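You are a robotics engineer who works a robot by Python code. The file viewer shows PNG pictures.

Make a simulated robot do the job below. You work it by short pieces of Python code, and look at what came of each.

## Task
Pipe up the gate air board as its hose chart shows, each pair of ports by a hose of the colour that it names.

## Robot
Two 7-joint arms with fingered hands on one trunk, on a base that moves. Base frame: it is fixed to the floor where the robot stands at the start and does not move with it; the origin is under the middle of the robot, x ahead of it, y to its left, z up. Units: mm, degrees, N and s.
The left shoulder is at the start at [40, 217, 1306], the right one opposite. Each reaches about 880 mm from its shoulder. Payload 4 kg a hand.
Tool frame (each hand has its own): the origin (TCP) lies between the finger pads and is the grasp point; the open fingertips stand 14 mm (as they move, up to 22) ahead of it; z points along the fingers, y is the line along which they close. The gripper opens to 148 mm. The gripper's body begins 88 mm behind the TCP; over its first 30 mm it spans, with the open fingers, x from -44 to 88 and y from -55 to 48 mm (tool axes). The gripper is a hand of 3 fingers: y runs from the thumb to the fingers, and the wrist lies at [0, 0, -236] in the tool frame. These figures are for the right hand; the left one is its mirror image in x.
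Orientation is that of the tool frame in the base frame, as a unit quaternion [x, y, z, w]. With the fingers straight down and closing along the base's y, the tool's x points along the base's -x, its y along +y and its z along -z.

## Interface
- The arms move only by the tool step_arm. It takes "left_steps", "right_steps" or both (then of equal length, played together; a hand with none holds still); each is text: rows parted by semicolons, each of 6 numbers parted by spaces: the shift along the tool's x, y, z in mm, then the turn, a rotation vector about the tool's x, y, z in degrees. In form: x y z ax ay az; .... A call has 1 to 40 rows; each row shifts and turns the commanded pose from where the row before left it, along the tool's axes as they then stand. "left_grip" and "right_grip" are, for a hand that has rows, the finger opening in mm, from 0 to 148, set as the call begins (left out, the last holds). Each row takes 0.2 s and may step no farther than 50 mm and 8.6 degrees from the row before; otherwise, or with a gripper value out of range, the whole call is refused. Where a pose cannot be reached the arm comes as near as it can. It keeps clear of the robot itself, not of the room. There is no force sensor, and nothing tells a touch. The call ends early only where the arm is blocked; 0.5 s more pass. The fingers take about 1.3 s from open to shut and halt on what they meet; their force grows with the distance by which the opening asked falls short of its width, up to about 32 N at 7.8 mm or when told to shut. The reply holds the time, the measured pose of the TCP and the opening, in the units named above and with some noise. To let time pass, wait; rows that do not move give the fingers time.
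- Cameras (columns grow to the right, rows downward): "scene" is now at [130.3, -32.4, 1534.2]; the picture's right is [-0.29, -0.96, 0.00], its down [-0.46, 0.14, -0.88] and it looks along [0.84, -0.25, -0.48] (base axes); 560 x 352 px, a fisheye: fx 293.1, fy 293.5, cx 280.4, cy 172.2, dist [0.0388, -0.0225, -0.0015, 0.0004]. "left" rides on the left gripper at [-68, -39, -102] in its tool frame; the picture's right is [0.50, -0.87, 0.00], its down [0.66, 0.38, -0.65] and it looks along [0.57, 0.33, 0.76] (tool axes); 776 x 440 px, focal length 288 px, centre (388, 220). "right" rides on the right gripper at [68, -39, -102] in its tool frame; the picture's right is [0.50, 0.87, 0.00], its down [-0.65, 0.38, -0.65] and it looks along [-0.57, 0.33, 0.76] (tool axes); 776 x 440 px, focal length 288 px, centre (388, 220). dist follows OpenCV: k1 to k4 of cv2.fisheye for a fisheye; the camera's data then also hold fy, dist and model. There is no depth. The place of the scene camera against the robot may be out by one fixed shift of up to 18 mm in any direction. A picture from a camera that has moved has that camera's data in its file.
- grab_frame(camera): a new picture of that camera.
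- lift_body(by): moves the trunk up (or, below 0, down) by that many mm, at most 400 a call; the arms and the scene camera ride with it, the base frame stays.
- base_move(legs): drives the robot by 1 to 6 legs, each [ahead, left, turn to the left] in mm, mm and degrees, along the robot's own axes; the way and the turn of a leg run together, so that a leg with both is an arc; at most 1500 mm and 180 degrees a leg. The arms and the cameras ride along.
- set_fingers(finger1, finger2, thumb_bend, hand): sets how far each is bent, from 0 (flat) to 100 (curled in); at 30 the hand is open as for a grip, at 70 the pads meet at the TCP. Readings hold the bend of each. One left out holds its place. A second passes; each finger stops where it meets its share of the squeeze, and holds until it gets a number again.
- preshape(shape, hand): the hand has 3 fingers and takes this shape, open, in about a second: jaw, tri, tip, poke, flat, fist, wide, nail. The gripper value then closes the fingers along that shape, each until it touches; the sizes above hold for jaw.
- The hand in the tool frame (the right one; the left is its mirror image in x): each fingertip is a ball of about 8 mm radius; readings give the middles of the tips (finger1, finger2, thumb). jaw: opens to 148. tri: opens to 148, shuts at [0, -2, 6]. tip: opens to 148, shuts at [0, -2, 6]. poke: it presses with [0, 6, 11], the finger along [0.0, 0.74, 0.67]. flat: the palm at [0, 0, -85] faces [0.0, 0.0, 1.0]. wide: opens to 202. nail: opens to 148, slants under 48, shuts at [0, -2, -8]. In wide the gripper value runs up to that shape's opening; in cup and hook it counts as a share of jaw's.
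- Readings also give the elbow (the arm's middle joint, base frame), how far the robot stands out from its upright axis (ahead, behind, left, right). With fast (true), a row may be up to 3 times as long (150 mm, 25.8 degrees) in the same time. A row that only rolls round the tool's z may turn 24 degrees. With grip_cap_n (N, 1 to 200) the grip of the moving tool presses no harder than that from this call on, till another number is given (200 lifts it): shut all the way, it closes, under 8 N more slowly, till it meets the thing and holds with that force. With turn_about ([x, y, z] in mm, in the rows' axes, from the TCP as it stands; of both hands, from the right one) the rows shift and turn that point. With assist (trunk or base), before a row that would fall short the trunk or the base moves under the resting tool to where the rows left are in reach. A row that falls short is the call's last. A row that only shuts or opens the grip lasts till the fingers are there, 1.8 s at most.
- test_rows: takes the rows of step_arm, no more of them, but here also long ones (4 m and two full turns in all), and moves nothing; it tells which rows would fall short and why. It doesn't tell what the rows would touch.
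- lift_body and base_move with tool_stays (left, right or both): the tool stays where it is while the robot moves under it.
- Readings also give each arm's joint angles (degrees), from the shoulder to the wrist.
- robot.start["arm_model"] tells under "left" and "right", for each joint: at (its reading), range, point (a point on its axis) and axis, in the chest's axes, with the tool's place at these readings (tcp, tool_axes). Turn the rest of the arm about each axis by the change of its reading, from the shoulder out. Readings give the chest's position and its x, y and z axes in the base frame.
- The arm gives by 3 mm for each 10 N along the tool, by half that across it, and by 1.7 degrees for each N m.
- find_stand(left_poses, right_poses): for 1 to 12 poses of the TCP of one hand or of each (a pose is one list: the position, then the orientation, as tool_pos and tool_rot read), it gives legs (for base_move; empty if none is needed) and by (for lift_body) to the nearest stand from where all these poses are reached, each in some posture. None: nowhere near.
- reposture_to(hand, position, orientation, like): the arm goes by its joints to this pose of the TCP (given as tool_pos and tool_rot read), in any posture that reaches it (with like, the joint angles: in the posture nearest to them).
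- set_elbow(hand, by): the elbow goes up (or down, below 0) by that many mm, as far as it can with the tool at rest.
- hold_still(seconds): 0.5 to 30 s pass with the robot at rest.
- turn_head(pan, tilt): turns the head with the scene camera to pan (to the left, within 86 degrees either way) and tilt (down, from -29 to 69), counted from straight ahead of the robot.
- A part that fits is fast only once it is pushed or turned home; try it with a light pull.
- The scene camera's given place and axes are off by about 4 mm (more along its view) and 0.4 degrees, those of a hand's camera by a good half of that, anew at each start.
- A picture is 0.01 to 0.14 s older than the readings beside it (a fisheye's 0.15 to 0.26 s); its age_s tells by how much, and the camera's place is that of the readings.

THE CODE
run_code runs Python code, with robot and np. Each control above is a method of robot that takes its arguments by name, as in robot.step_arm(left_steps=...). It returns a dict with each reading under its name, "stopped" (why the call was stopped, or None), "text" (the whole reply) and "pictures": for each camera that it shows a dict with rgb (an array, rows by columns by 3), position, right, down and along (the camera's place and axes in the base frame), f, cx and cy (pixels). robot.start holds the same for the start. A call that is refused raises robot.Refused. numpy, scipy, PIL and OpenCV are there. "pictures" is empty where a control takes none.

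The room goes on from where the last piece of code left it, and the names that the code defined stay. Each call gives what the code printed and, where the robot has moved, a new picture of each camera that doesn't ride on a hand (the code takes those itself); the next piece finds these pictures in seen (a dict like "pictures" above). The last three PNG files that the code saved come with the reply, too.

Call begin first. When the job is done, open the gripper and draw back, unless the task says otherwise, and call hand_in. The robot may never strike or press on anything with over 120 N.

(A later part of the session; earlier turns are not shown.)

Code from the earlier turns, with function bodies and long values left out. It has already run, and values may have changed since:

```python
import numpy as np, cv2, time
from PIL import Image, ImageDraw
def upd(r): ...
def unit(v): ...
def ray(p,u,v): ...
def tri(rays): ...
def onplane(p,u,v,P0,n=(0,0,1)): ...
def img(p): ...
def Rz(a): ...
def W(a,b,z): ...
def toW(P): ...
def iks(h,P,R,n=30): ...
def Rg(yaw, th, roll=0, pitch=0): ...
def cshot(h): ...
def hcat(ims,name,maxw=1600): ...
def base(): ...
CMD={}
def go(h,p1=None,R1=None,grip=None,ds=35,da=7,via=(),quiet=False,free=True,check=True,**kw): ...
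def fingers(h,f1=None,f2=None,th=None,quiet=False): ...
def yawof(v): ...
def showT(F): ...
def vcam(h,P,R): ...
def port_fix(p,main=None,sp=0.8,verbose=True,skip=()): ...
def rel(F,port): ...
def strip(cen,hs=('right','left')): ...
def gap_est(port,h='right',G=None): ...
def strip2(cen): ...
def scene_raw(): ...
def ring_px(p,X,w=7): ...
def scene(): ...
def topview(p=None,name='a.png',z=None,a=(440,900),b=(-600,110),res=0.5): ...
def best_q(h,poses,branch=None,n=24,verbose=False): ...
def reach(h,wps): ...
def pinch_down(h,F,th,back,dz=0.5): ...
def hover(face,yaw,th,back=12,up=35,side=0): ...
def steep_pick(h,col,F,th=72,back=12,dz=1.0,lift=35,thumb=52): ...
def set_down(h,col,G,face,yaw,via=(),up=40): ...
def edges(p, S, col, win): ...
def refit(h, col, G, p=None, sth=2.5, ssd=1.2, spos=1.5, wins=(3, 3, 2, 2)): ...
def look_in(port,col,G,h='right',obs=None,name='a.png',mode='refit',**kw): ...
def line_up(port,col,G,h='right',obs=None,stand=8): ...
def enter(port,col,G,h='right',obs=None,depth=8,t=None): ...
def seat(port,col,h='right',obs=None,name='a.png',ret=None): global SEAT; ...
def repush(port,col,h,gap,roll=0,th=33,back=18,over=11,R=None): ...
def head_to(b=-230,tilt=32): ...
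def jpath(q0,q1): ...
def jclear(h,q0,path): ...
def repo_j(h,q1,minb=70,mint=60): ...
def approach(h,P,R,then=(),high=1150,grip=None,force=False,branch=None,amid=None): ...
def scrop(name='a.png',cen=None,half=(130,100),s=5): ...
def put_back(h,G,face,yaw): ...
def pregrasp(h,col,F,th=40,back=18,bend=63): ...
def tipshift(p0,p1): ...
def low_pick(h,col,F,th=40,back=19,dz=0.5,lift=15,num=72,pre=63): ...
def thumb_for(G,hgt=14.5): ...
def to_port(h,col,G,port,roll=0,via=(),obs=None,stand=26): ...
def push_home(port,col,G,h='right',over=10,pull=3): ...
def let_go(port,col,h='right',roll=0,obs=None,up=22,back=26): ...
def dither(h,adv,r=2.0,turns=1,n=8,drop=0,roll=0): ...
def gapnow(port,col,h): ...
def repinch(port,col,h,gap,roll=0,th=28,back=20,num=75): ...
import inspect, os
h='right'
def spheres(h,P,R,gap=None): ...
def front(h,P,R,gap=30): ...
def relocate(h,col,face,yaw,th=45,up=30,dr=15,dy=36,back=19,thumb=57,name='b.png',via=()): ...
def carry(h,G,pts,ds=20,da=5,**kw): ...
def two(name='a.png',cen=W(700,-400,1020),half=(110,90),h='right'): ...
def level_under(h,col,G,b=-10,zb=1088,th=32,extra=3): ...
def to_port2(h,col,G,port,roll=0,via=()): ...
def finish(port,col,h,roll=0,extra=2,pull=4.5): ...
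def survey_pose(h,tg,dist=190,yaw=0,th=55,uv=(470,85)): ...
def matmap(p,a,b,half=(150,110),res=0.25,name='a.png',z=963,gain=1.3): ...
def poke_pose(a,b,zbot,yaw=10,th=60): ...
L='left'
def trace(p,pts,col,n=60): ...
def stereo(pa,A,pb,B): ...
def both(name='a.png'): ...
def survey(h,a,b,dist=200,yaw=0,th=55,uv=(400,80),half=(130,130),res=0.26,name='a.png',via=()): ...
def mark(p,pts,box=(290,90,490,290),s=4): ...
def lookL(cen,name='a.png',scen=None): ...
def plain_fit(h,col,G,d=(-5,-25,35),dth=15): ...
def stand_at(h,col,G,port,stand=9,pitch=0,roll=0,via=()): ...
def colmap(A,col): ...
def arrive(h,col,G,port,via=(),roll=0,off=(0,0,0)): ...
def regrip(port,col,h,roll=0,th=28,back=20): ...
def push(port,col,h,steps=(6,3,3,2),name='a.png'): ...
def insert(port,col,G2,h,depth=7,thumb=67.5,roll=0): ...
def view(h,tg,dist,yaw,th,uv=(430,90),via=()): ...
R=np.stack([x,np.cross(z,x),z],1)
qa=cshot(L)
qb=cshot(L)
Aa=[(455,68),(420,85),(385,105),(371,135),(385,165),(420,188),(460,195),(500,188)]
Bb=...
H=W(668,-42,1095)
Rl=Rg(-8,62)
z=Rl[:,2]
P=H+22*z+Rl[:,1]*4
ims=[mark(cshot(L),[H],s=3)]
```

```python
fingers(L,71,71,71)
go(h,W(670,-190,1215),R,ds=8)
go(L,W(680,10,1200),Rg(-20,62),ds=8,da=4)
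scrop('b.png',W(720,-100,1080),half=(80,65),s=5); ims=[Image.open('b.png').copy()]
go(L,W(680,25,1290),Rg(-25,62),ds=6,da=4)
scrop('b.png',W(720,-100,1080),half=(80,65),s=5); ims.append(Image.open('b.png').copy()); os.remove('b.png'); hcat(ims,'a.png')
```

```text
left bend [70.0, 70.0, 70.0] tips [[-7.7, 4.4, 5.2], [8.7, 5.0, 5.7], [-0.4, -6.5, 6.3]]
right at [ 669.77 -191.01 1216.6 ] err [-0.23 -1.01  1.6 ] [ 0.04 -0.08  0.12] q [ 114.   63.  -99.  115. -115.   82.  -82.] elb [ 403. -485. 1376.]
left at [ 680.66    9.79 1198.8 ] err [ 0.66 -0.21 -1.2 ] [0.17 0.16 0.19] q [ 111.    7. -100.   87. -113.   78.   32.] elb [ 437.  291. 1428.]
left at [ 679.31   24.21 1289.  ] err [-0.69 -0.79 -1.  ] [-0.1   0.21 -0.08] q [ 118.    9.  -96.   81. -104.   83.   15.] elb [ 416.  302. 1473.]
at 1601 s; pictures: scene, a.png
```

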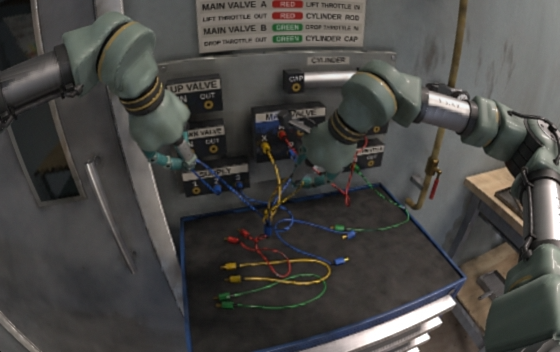

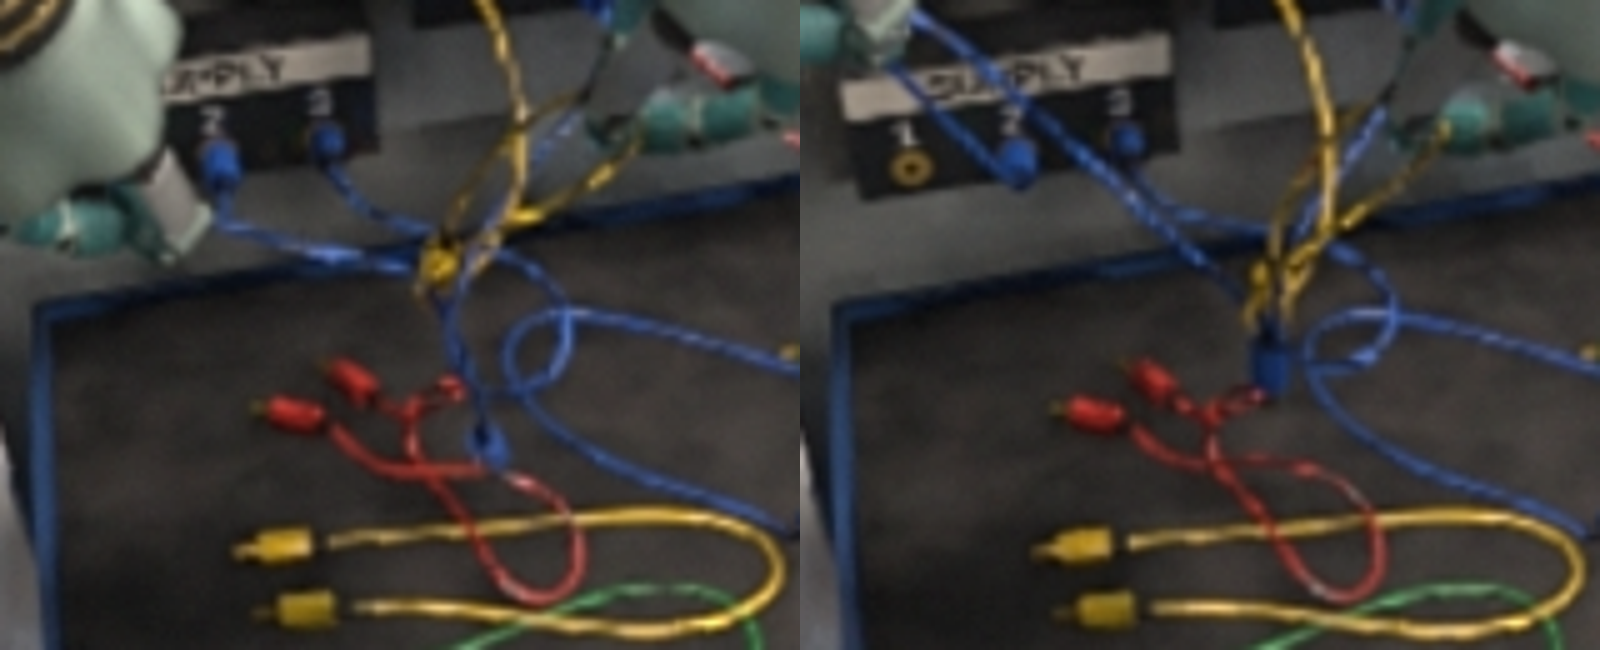

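```python
go(h,W(655,-245,1205),R,ds=6)
go(L,W(690,50,1305),Rg(-25,62),ds=5,da=4,free=False)
upd(robot.hold_still(seconds=1))
scrop('a.png',W(720,-120,1100),half=(100,75),s=6)
```

```text
right at [ 653.92 -243.43 1205.4 ] err [-1.08  1.57  0.4 ] [-0.08  0.15 -0.03] q [ 114.   72.  -99.  117. -114.   82.  -90.] elb [ 361. -516. 1359.]
left at [ 689.66   51.43 1306.4 ] err [-0.34  1.43  1.4 ] [-0.08 -0.15  0.03] q [ 119.   11.  -96.   78. -102.   85.    9.] elb [ 409.  318. 1475.]
at 1609 s; pictures: scene, a.png
```

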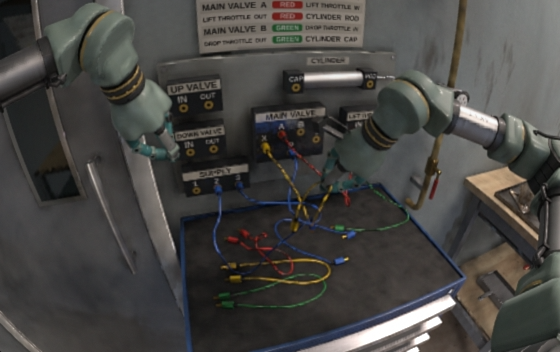

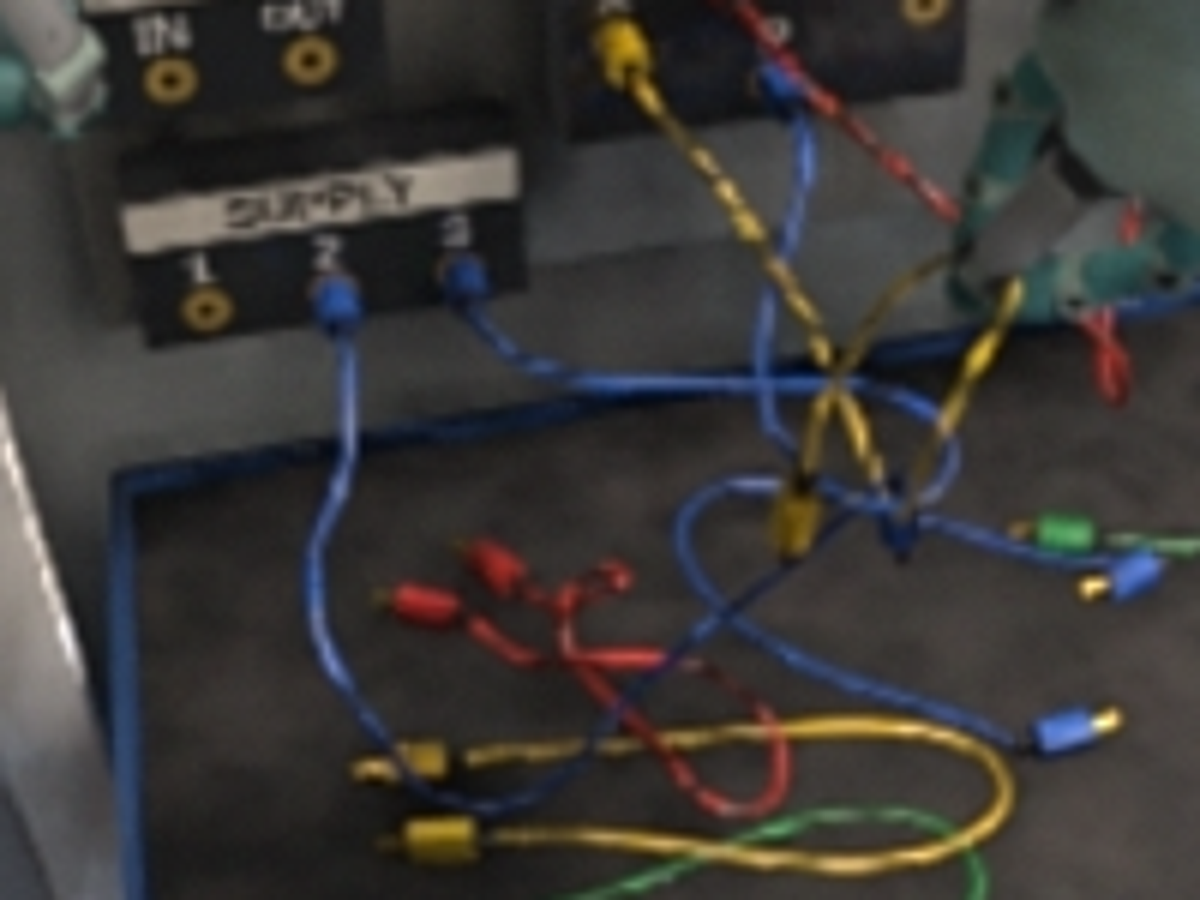

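```python
go(h,W(630,-310,1200),R,ds=8)
fingers(L,57,57,57,quiet=True)
tg=W(680,-190,1050)
for yw,th in((-40,45),(-5,50)):
    P,Rl=survey_pose(L,tg,230,yw,th,(430,90)); print(toW(P),reach(L,[(P,Rl)])[:80])
qa=view(L,tg,240,-45,45,via=[(W(630,-20,1220),Rg(-35,55))]); qb=view(L,tg,230,-10,55)
hcat([img(qa).crop((200,0,520,260)).resize((800,650),Image.BICUBIC),img(qb).crop((200,0,520,260)).resize((800,650),Image.BICUBIC)],'a.png')
```

```text
right at [ 630.22 -309.29 1201.7 ] err [0.22 0.71 1.7 ] [ 0.04 -0.05  0.08] q [ 115.   82.  -98.  117. -111.   86. -102.] elb [ 309. -546. 1336.]
[ 610.35 -166.55 1146.36] every row is in reach
left fingertips at the last pose, as now bent (base frame)
[ 618.12 -211.5  1151.95] left hand would fall short: row 3 (row 3: joint 2 at its end (1 is at the should
left at [ 611.   -154.53 1154.8 ] err [ 0.55  1.3  -0.08] [ 0.17 -0.02  0.31] q [ 101.   -2.  -98.  100. -137.   62.   46.] elb [ 462.  240. 1368.]
Traceback (most recent call last):
  File "code233", line 6, in <module>
    qa=view(L,tg,240,-45,45,via=[(W(630,-20,1220),Rg(-35,55))]); qb=view(L,tg,230,-10,55)
                                                                    ~~~~^^^^^^^^^^^^^^^^^
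  File "code223", line 2, in view
    P,R=survey_pose(h,tg,dist,yaw,th,uv); go(h,P,R,via=via,ds=25,da=6); return cshot(h)
                                          ~~^^^^^^^^^^^^^^^^^^^^^^^^^^
Halt: left hand would fall short: row 7 (row 7: joint 2 at its end (1 is at the shoulder); short by 4.0 mm and 3.0 degrees; no clear posture reaches the last pose from here; it does with the base -71.0 mm ahead and -71.0 to the left; it does with the tool turned by [1.0, -15.0, 0.0] degrees about the base axes; with assist the robot looks for a place from which the rows are in reach)
left fingertips at the last pose, as now bent (base frame): [[643.0, -40.0, 1141.0], [645.0, -98.0, 1141.0], [686.0, -68.0, 1171.0]]
at 1619 s; pictures: scene
```

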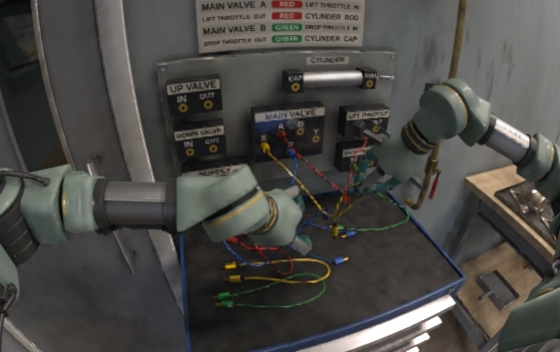

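```python
import inspect
from PIL import Image
ps=robot.grab_frame(camera='scene')['pictures']['scene'] if 'pictures' in robot.grab_frame(camera='scene') else None
im=Image.fromarray(ps['rgb']).resize((560*2+280,352*2+176),Image.LANCZOS); im.save('s.png')
pl=cshot('left'); pr=cshot('right')
Image.fromarray(pl['rgb']).resize((776*2,440*2),Image.LANCZOS).save('l.png')
Image.fromarray(pr['rgb']).resize((776*2,440*2),Image.LANCZOS).save('r.png')
```

```text
at 1620 s; pictures: scene, s.png, l.png, r.png
```

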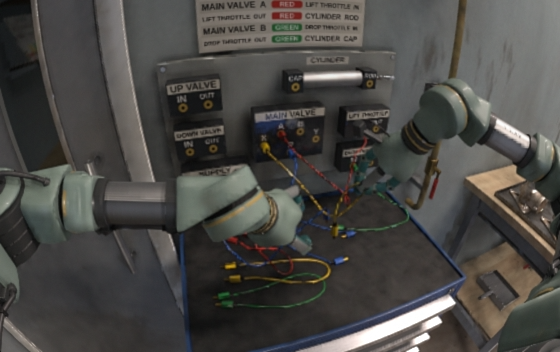

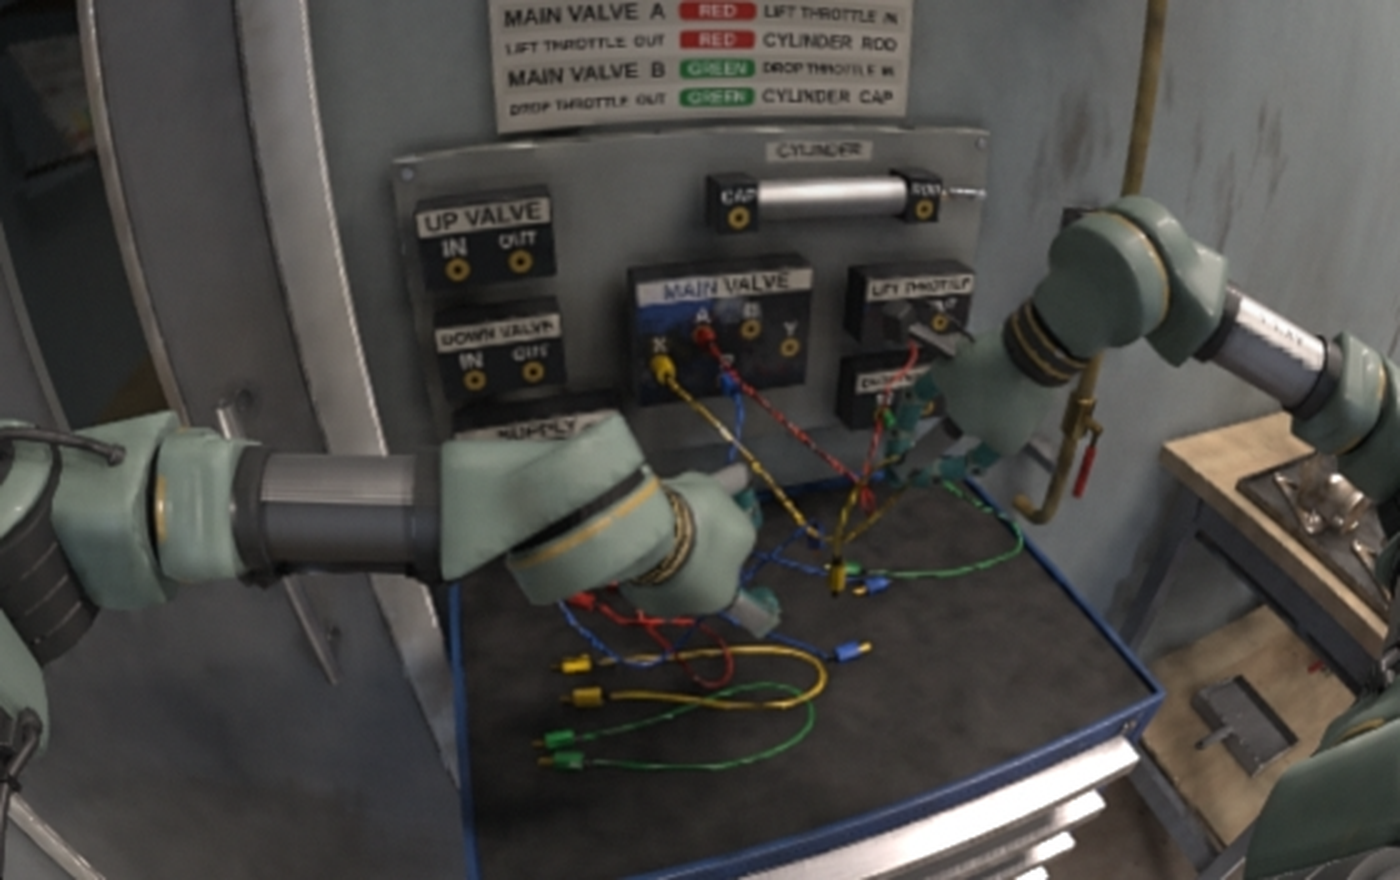

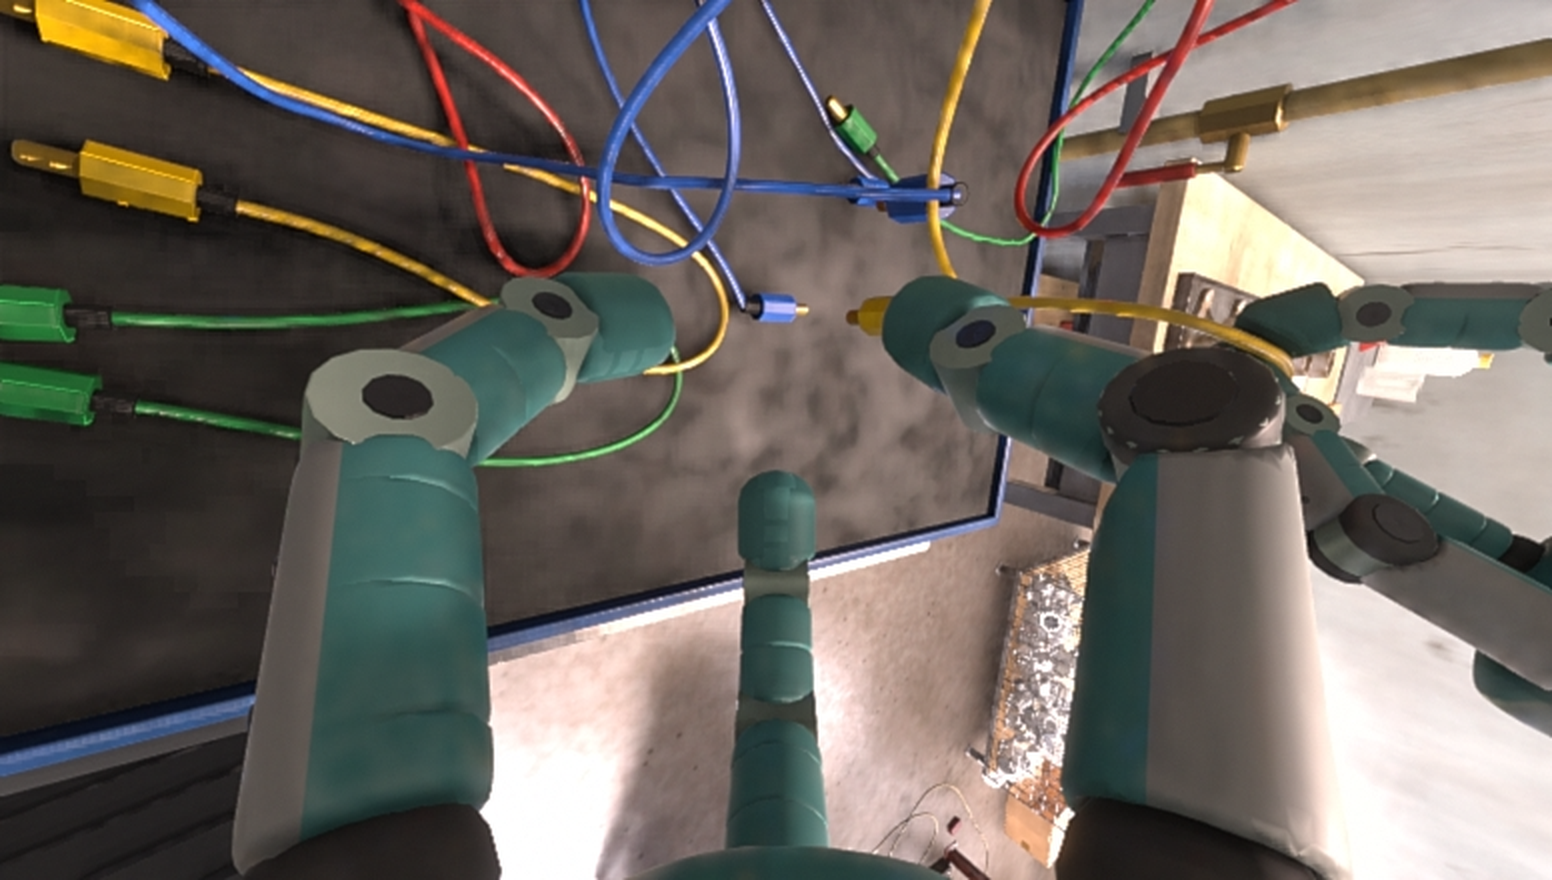

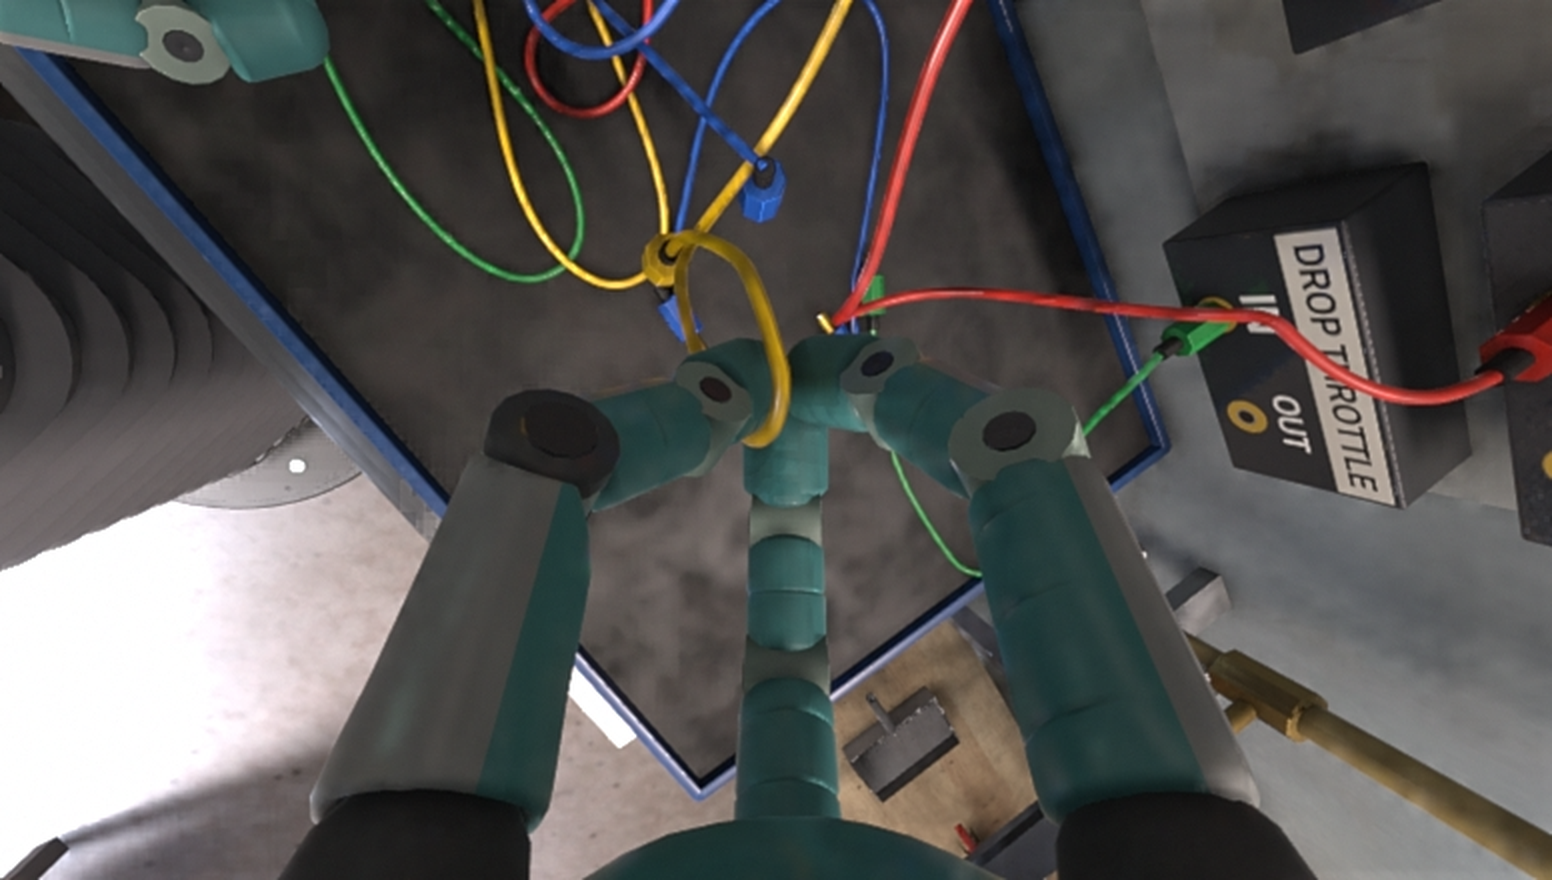

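```python
np.set_printoptions(precision=1,suppress=True,linewidth=160)
# right pic points on blue hose (full-res/2), left polyline
A=np.array([(765,168),(740,145),(700,108),(660,66),(620,22)])/2
B=np.array([(965,193),(900,192),(800,188),(700,183),(600,173),(500,158),(400,140),(300,108),(230,70),(170,25)])/2
print(stereo(pr,A,pl,B))
# plug body
print(toW(tri([ray(pr,762/2,203/2),ray(pl,915/2,200/2)])[0]))
# yellow dangling plug
print(toW(tri([ray(pr,668/2,258/2),ray(pl,880/2,316/2)])[0]))
A=np.array([(840,10),(800,85),(760,150),(720,205),(695,240)])/2
B=np.array([(985,5),(955,90),(937,170),(935,230),(952,275)])/2
print(stereo(pr,A,pl,B))
# S3-P loop
A=np.array([(533,10),(560,42),(600,52),(640,40),(670,5)])/2
B=np.array([(725,5),(660,80),(615,140),(603,200),(620,245),(660,262),(700,245),(730,190),(735,130),(712,20)])/2
print(stereo(pr,A,pl,B))
```

```text
[[ 683.5 -257.  1104.4    0.1]
 [ 682.6 -245.1 1094.8    0. ]
 [ 682.  -223.9 1074.6    0. ]
 [ 680.5 -200.6 1059.3    0.1]
 [ 779.2  -35.3  642.     0. ]]
[ 682.8 -266.1 1088.7]
[ 639.  -264.7 1078.8]
[[ 718.5 -231.9 1133.4    0. ]
 [ 702.4 -242.  1119.9    0.1]
 [ 683.1 -251.6 1110.6    0.1]
 [ 660.7 -260.1 1111.7    0.1]
 [ 650.9 -265.4 1111.3    4. ]]
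[[ 647.7 -167.1 1066.6    0.6]
 [ 653.6 -169.9 1039.7    0. ]
 [ 672.  -170.2 1010.3    0.1]
 [ 692.2 -173.1 1007.7    0.2]
 [ 691.4 -189.1 1074.     0.1]]
at 1620 s; pictures: none, as the robot has not moved
```

```python
def zoom(p,box,s=6):
    return Image.fromarray(p['rgb']).crop(box).resize(((box[2]-box[0])*s,(box[3]-box[1])*s),Image.BICUBIC)
zoom(pl,(270,0,510,150),6).save('a.png')
zoom(pr,(230,0,430,130),7).save('b.png')
```

```text
at 1620 s; pictures: a.png, b.png
```

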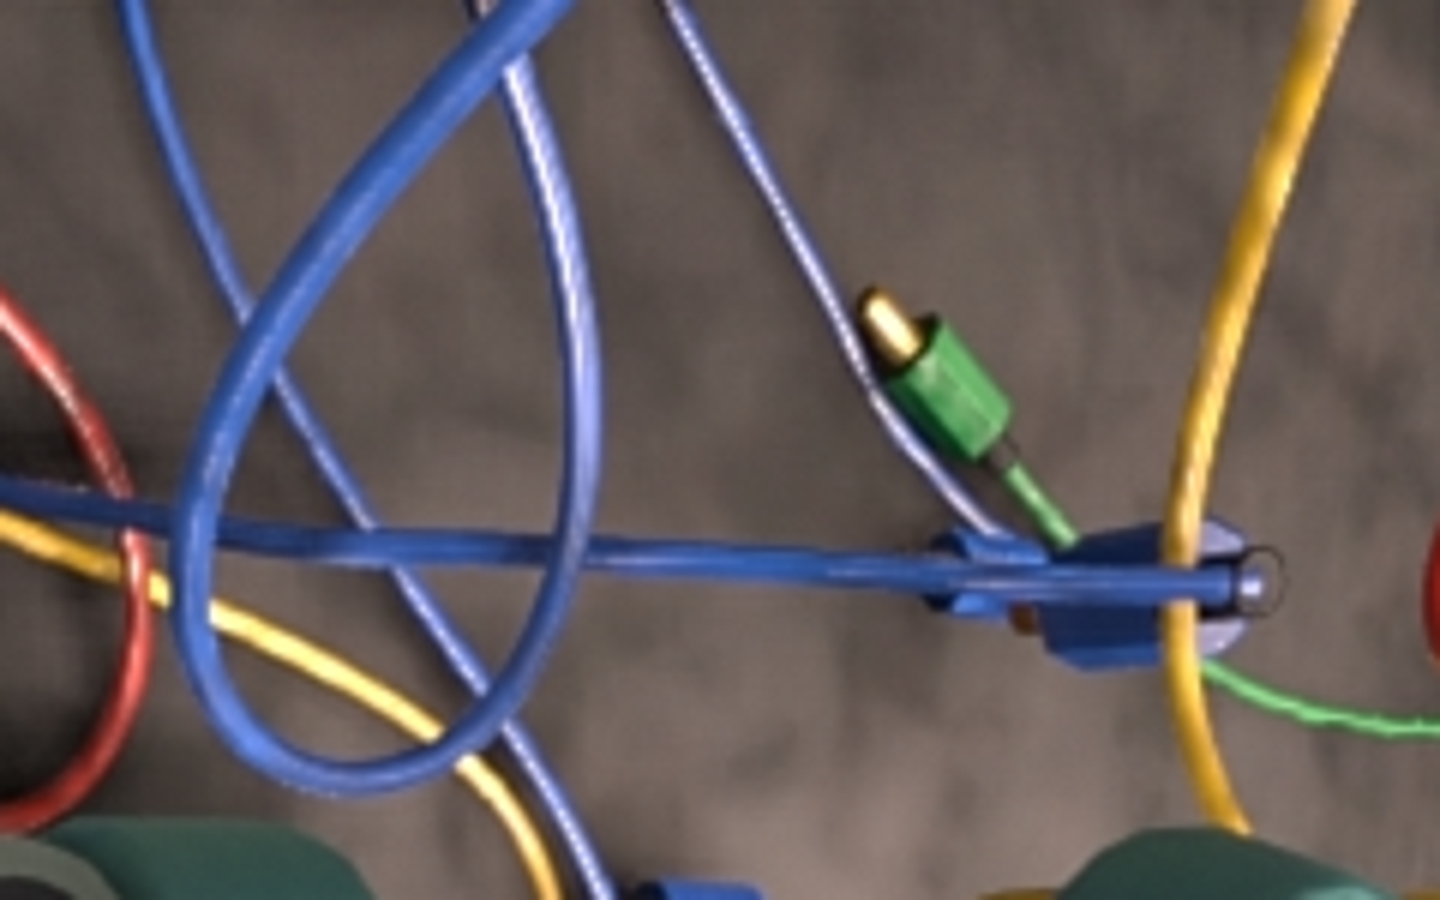

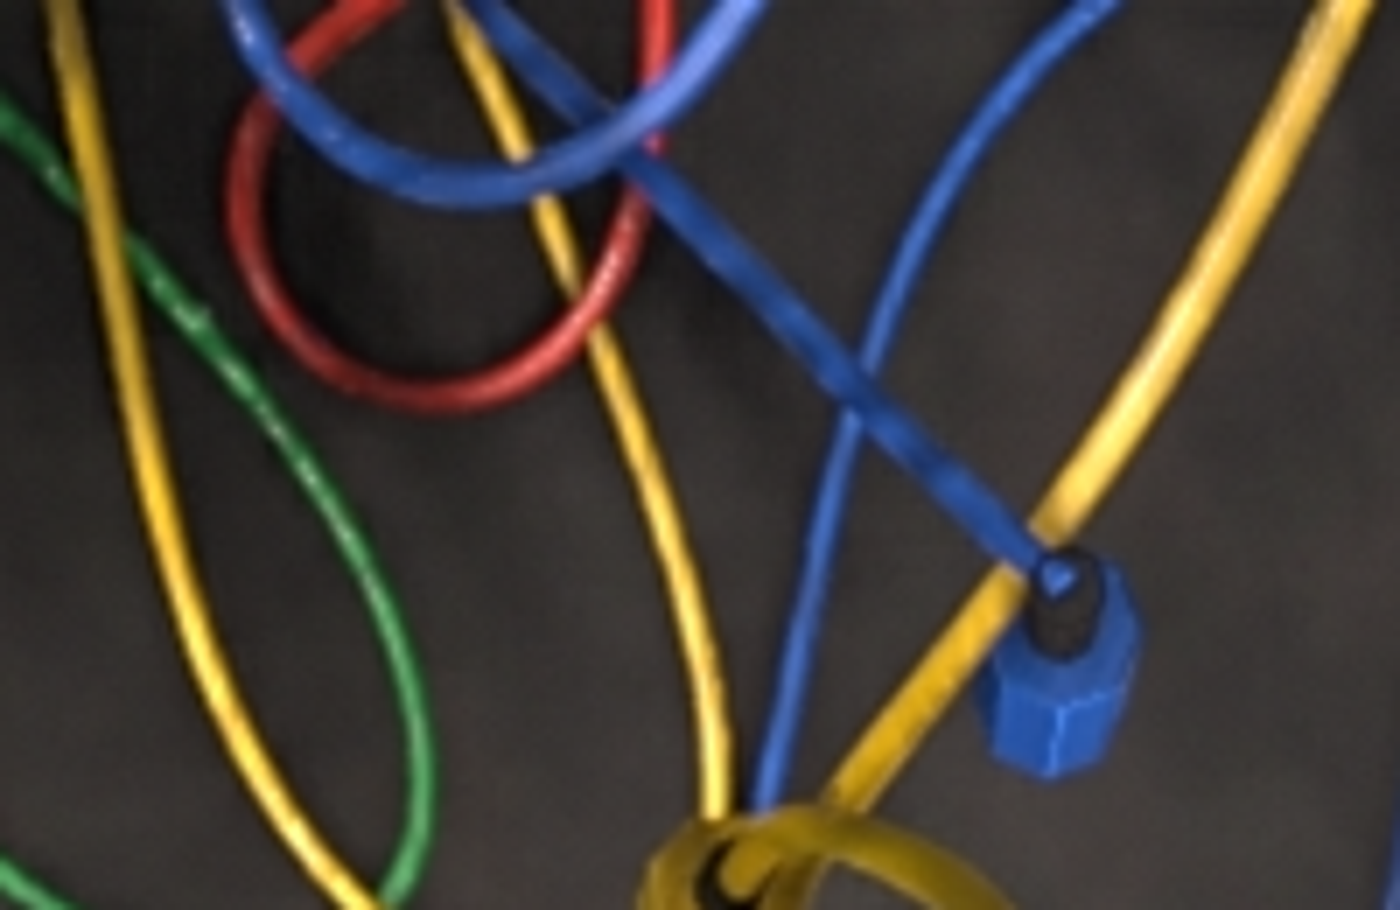

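```python
print(base())
h='right';L='left'
Pr,Rr=CMD['right']
go(h,W(645,-375,1195),Rr,ds=12)
robot.hold_still(seconds=0.7)
pl=cshot('left'); pr=cshot('right')
Image.fromarray(pl['rgb']).resize((776*2,440*2),Image.LANCZOS).save('l.png')
Image.fromarray(pr['rgb']).resize((776*2,440*2),Image.LANCZOS).save('r.png')
```

```text
[96.1 -2.5  9.7]
right at [ 643.9 -373.8 1195.3] err [-1.1  1.2  0.3] [ 0.1 -0.   0.1] q [ 113.   86.  -97.  107. -108.   87. -116.] elb [ 288. -553. 1321.]
at 1624 s; pictures: scene, l.png, r.png
```

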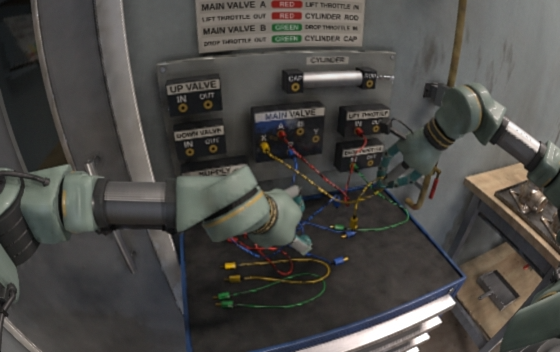

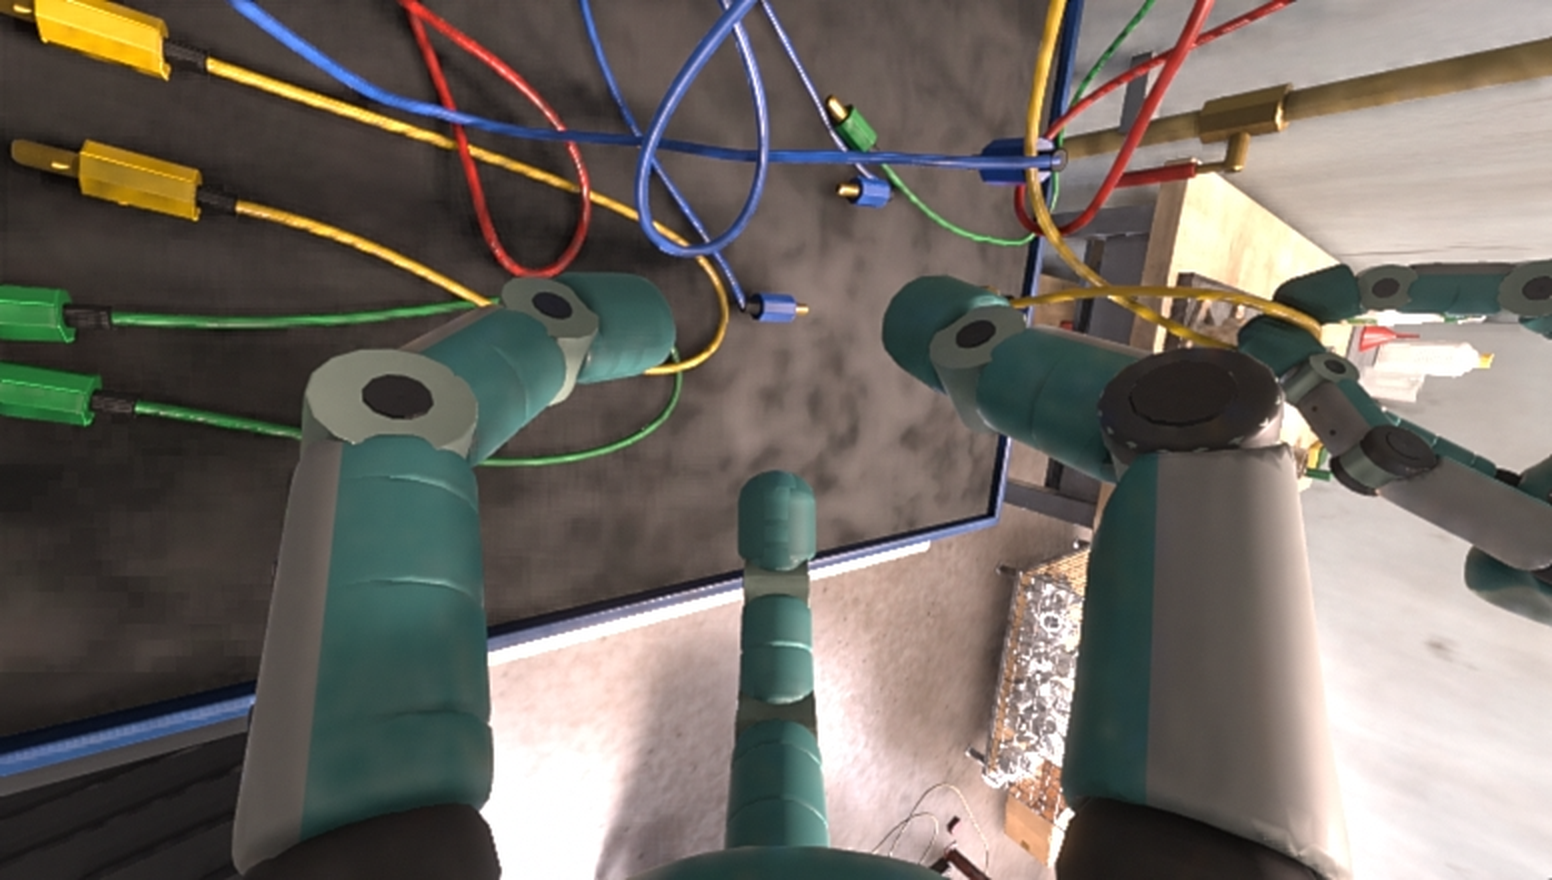

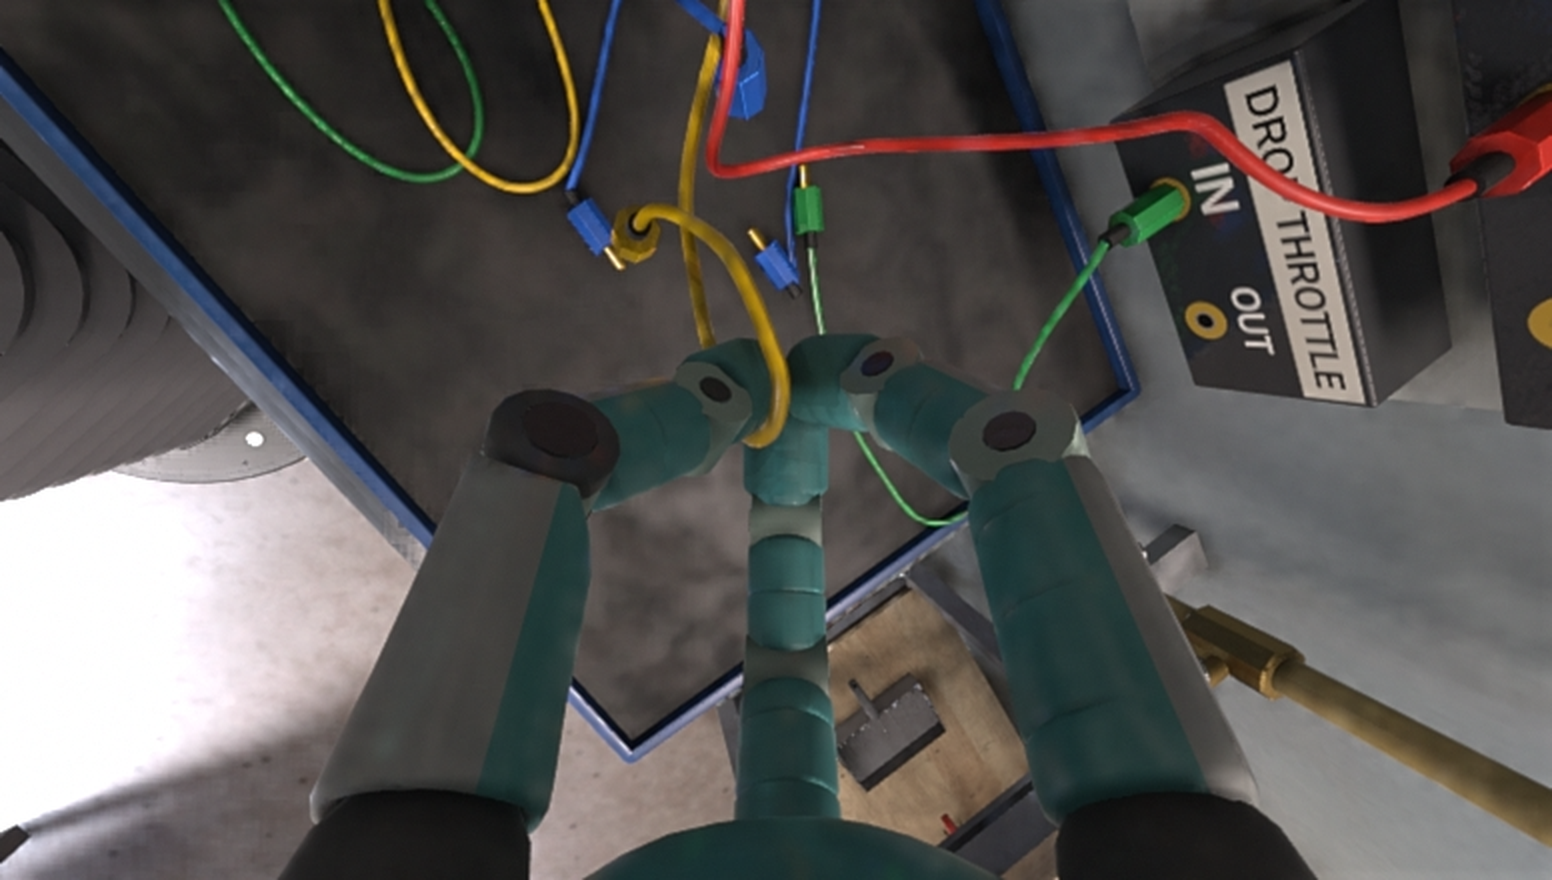

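```python
B=np.array([(1062,160),(980,161),(900,159),(800,157),(700,150),(600,138),(500,128),(400,105),(300,45)])/2
A=np.array([(715,22),(700,12),(685,2)])/2
print(stereo(pr,A,pl,B))
print('plug',toW(tri([ray(pr,745/2,88/2),ray(pl,1015/2,161/2)])[0]))
# second left view, raised and shifted
Pl,Rl=CMD[L]
print(reach(L,[(Pl+W(-50,-40,-30),Rg(-45,35))]))
go(L,Pl+W(-50,-40,-30),Rg(-45,35))
pl2=cshot(L)
Image.fromarray(pl2['rgb']).resize((776*2,440*2),Image.LANCZOS).save('l.png')
```

```text
[[ 697.1 -282.4 1123.5    0. ]
 [ 696.6 -276.5 1117.7    0. ]
 [ 696.3 -270.  1110.5    0. ]]
plug [ 702.  -298.7 1109.8]
every row is in reach
left fingertips at the last pose, as now bent (base frame): [[601.0, -44.0, 1107.0], [569.0, -93.0, 1107.0], [609.0, -84.0, 1149.0]]
left at [ 562.  -194.7 1125.1] err [1.4 0.9 0.2] [ 0.4  0.1 -0.1] q [ 102.   -8. -109.  110. -164.   62.   78.] elb [ 460.  200. 1372.]
at 1627 s; pictures: scene, l.png
```

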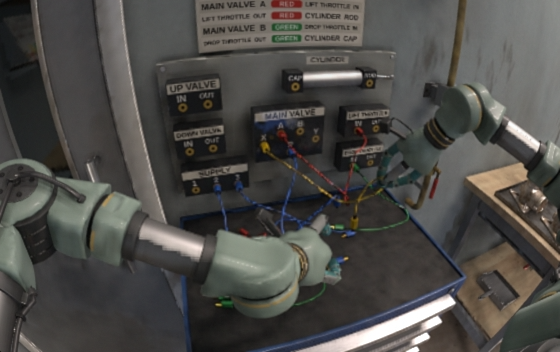

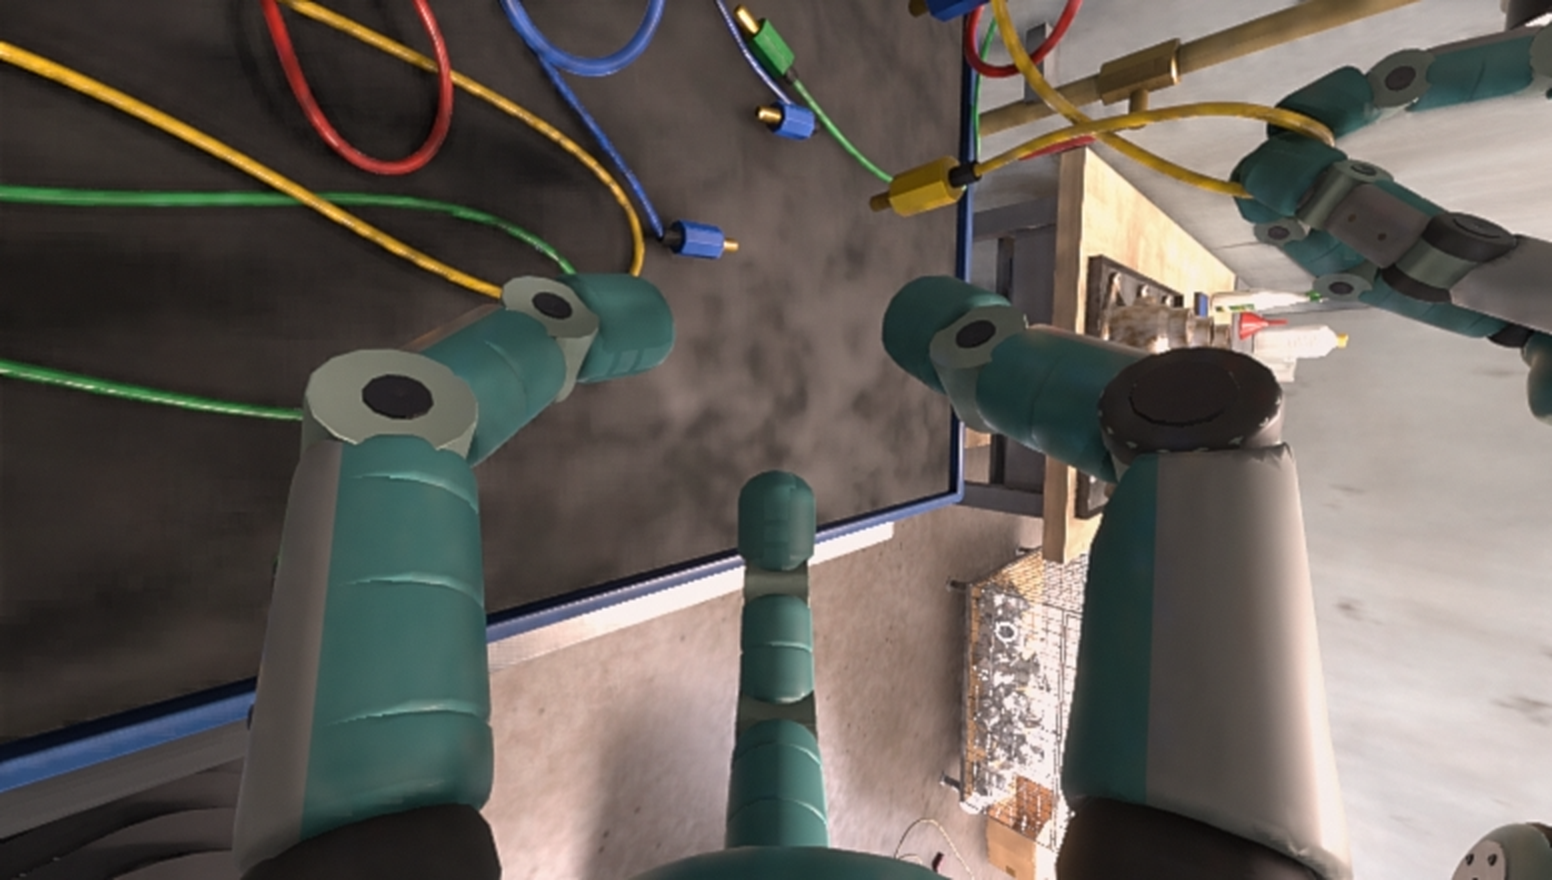

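```python
nW=W(1,0,0)-W(0,0,0)
for uv in B[:7]:
    print(uv, toW(onplane(pl,uv[0],uv[1],W(694,0,0),nW)))
def Wd(v): return W(*v)-W(0,0,0)
def Rzx(z,x):
    z=unit(Wd(z)); x=Wd(x); x=unit(x-z*(x@z)); return np.c_[x,np.cross(z,x),z]
for phi in (15,25,35,45):
    f=np.radians(phi)
    Rc=Rzx((np.cos(f),-np.sin(f)*0.62,-np.sin(f)*0.78),(0,-0.78,0.62))
    Pc=W(695,-243,1087)+Rc[:,2]*8
    print(phi, reach(L,[(Pc-Rc[:,2]*90,Rc),(Pc,Rc)])[:200])
print([ (j['range']) for j in robot.start['arm_model']['left']['joints']] if 'joints' in robot.start['arm_model']['left'] else robot.start['arm_model']['left'].keys())
```

```text
[531.  80.] [ 694.  -279.9 1139.9]
[490.   80.5] [ 694.  -265.3 1117.4]
[450.   79.5] [ 694.  -247.1 1096. ]
[400.   78.5] [ 694.  -223.3 1067.2]
[350.  75.] [ 694.  -194.3 1041.9]
[300.  69.] [ 694.  -162.5 1022.6]
[250.  64.] [ 694.  -132.6 1001.4]
15 left hand would fall short: row 1, 2, 3, 4, 5 (row 1: joint 5 at its end (1 is at the shoulder); short by 16.0 mm and 16.0 degrees; no clear posture reaches the last pose from here; it does with the b
25 left hand would fall short: row 1, 2, 3, 4, 5 (row 1: joint 5 at its end (1 is at the shoulder); short by 16.0 mm and 15.0 degrees; no clear posture reaches the last pose from here; it does with the b
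35 left hand would fall short: row 1, 2, 3, 4 (row 1: joint 5 at its end (1 is at the shoulder); short by 18.0 mm and 16.0 degrees; another posture of the arm reaches the last pose; with assist the robot
45 left hand would fall short: row 1 (row 1: joint 5 at its end (1 is at the shoulder); short by 17.0 mm and 12.0 degrees; another posture of the arm reaches the last pose; with assist the robot looks fo
dict_keys(['at', 'range', 'point', 'axis', 'slides', 'tcp', 'tool_axes'])
at 1627 s; pictures: scene
```

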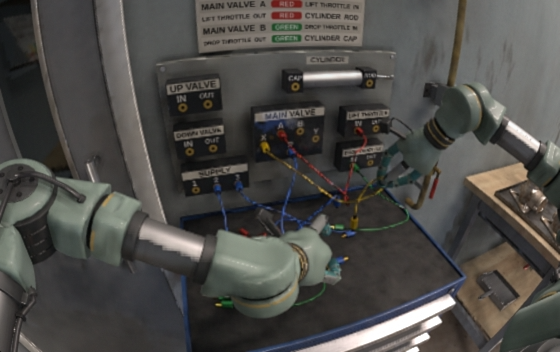

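```python
print(robot.start['arm_model']['left']['range'], robot.start['arm_model']['right']['range'])
f=np.radians(35)
Rc=Rzx((np.cos(f),-np.sin(f)*0.62,-np.sin(f)*0.78),(0,-0.78,0.62))
Pc=W(695,-240,1087)+Rc[:,2]*8
S=iks(L,Pc,Rc,40)
print(type(S),len(S))
for s in S[:14]: print(s)
```

```text
[[-66.0, 170.0], [-23.0, 147.0], [-147.0, 147.0], [2.0, 144.0], [-164.0, 164.0], [-164.0, 164.0], [-172.0, 172.0]] [[-66.0, 170.0], [-23.0, 147.0], [-147.0, 147.0], [2.0, 144.0], [-164.0, 164.0], [-164.0, 164.0], [-172.0, 172.0]]
<class 'list'> 0
at 1627 s; pictures: none, as the robot has not moved
```

```python
import time
def virt(P,R,a,b,hd):
    # pose equivalent (for the present stand) of the pose P,R as seen from stand (a,b,hd)
    a0,b0,h0=base()
    B0=W(a0,b0,0); B1=W(a,b,0); Q=Rz(h0-hd)
    return B0+Q@(P-B1), Q@R
for (a,b,hd) in [(96,-120,9.7),(96,-180,9.7),(96,-120,0),(96,-180,0),(96,-240,0)]:
    t=time.time()
    S=iks(L,*virt(Pc,Rc,a,b,hd),16); Sr=iks('right',*virt(*CMD['right'],a,b,hd),10)
    print((a,b,hd),len(S),len(Sr),round(time.time()-t,1))
    for s in S[:4]: print('   L',s)
    for s in Sr[:3]: print('   R',s)
```

```text
(96, -120, 9.7) 5 7 0.5
   L [ 33.5 -21.  -40.3  91.   16.  -79.6 -99.1]
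   L [ 33.5 -21.  -40.3  91.   16.  -79.6 -99.2]
   L [ 33.5 -21.  -40.3  91.   16.  -79.6 -99.1]
   L [ 33.5 -21.  -40.3  91.   16.  -79.6 -99.2]
   R [  50.9   52.5  -11.1  117.  -162.   141.9 -129.7]
   R [133.3 -12.3 124.8 117.  -67.6 -79.8  -7.1]
   R [  51.1   53.1  -11.8  117.  -160.5  140.5 -128.4]
(96, -180, 9.7) 4 8 0.5
   L [  28.3  -21.   -29.1   98.8   20.8  -82.8 -112.4]
   L [  30.8  -17.1  -33.5   98.8   22.5  -83.1 -106.1]
   L [  28.3  -21.   -29.1   98.8   20.8  -82.8 -112.4]
   L [  28.6  -20.5  -29.7   98.8   21.   -82.9 -111.6]
   R [ 144.9   56.1 -145.   120.   107.6  -51.7  136.8]
   R [  57.8   48.6  -22.2  120.  -162.   139.6 -118.3]
   R [134.3 -20.9 128.8 120.  -64.4 -78.2  -2.9]
(96, -120, 0) 6 7 0.4
   L [ 35.6  -9.8 -40.5  99.7 148.5  87.   41.7]
   L [  27.8  -21.   -27.3   99.7   12.8  -83.7 -106.8]
   L [  29.1  -18.7  -29.8   99.7   14.   -84.4 -103.1]
   L [ 44.7  -1.4 -53.7  99.7  25.  -88.3 -70.6]
   R [ 139.8   48.1 -145.   109.8  119.9  -43.4  114.5]
   R [131.4 -20.9 130.6 109.8 -65.9 -81.6   0.2]
   R [  62.4   44.   -27.7  109.7 -156.5  131.9 -124.8]
(96, -180, 0) 7 6 0.4
   L [ 32.9  -4.2 -35.  107.3 153.1  89.3  35.4]
   L [  24.5  -21.   -17.6  107.3   19.4  -87.4 -117.4]
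   L [ 31.   -7.1 -31.8 107.3  24.6 -89.2 -96.5]
   L [ 46.7   9.5 -55.9 107.3  31.  -88.  -66.7]
   R [ 139.3   38.9 -145.   112.3  114.9  -37.2  125. ]
   R [  67.7   40.2  -37.4  112.3 -154.8  127.7 -112.6]
   R [  77.    46.9  -52.9  112.3 -139.2  110.2  -99.3]
(96, -240, 0) 7 7 0.4
   L [ 30.9   1.7 -29.3 112.9 159.3  90.5  30.8]
   L [  23.4  -21.    -7.3  112.9   27.6  -92.7 -126. ]
   L [ 33.9   6.6 -35.  112.9  33.7 -89.4 -88.6]
   L [ 49.3  20.7 -58.6 112.9  35.1 -84.  -63.7]
   R [ 139.1   28.7 -145.   112.9  111.5  -31.6  134.4]
   R [-47.2 145.   46.2 112.8 107.5 -43.7 141. ]
   R [  72.2   34.4  -45.1  112.8 -155.8  125.7 -103.3]
at 1627 s; pictures: none, as the robot has not moved
```

```python
go(L,W(470,60,1270),Rg(-45,55),via=[(W(520,-140,1200),Rg(-45,50))])
Pt,Rt=W(470,120,1250),Rg(-10,45)
S=iks(L,Pt,Rt,30)
for s in S[:12]: print(s)
```

```text
left at [ 471.9   62.1 1270.1] err [1.9 2.1 0.1] [-0.   0.  -0.1] q [ 130.   32. -100.  133. -100.   61.   36.] elb [ 322.  428. 1512.]
at 1630 s; pictures: scene
```

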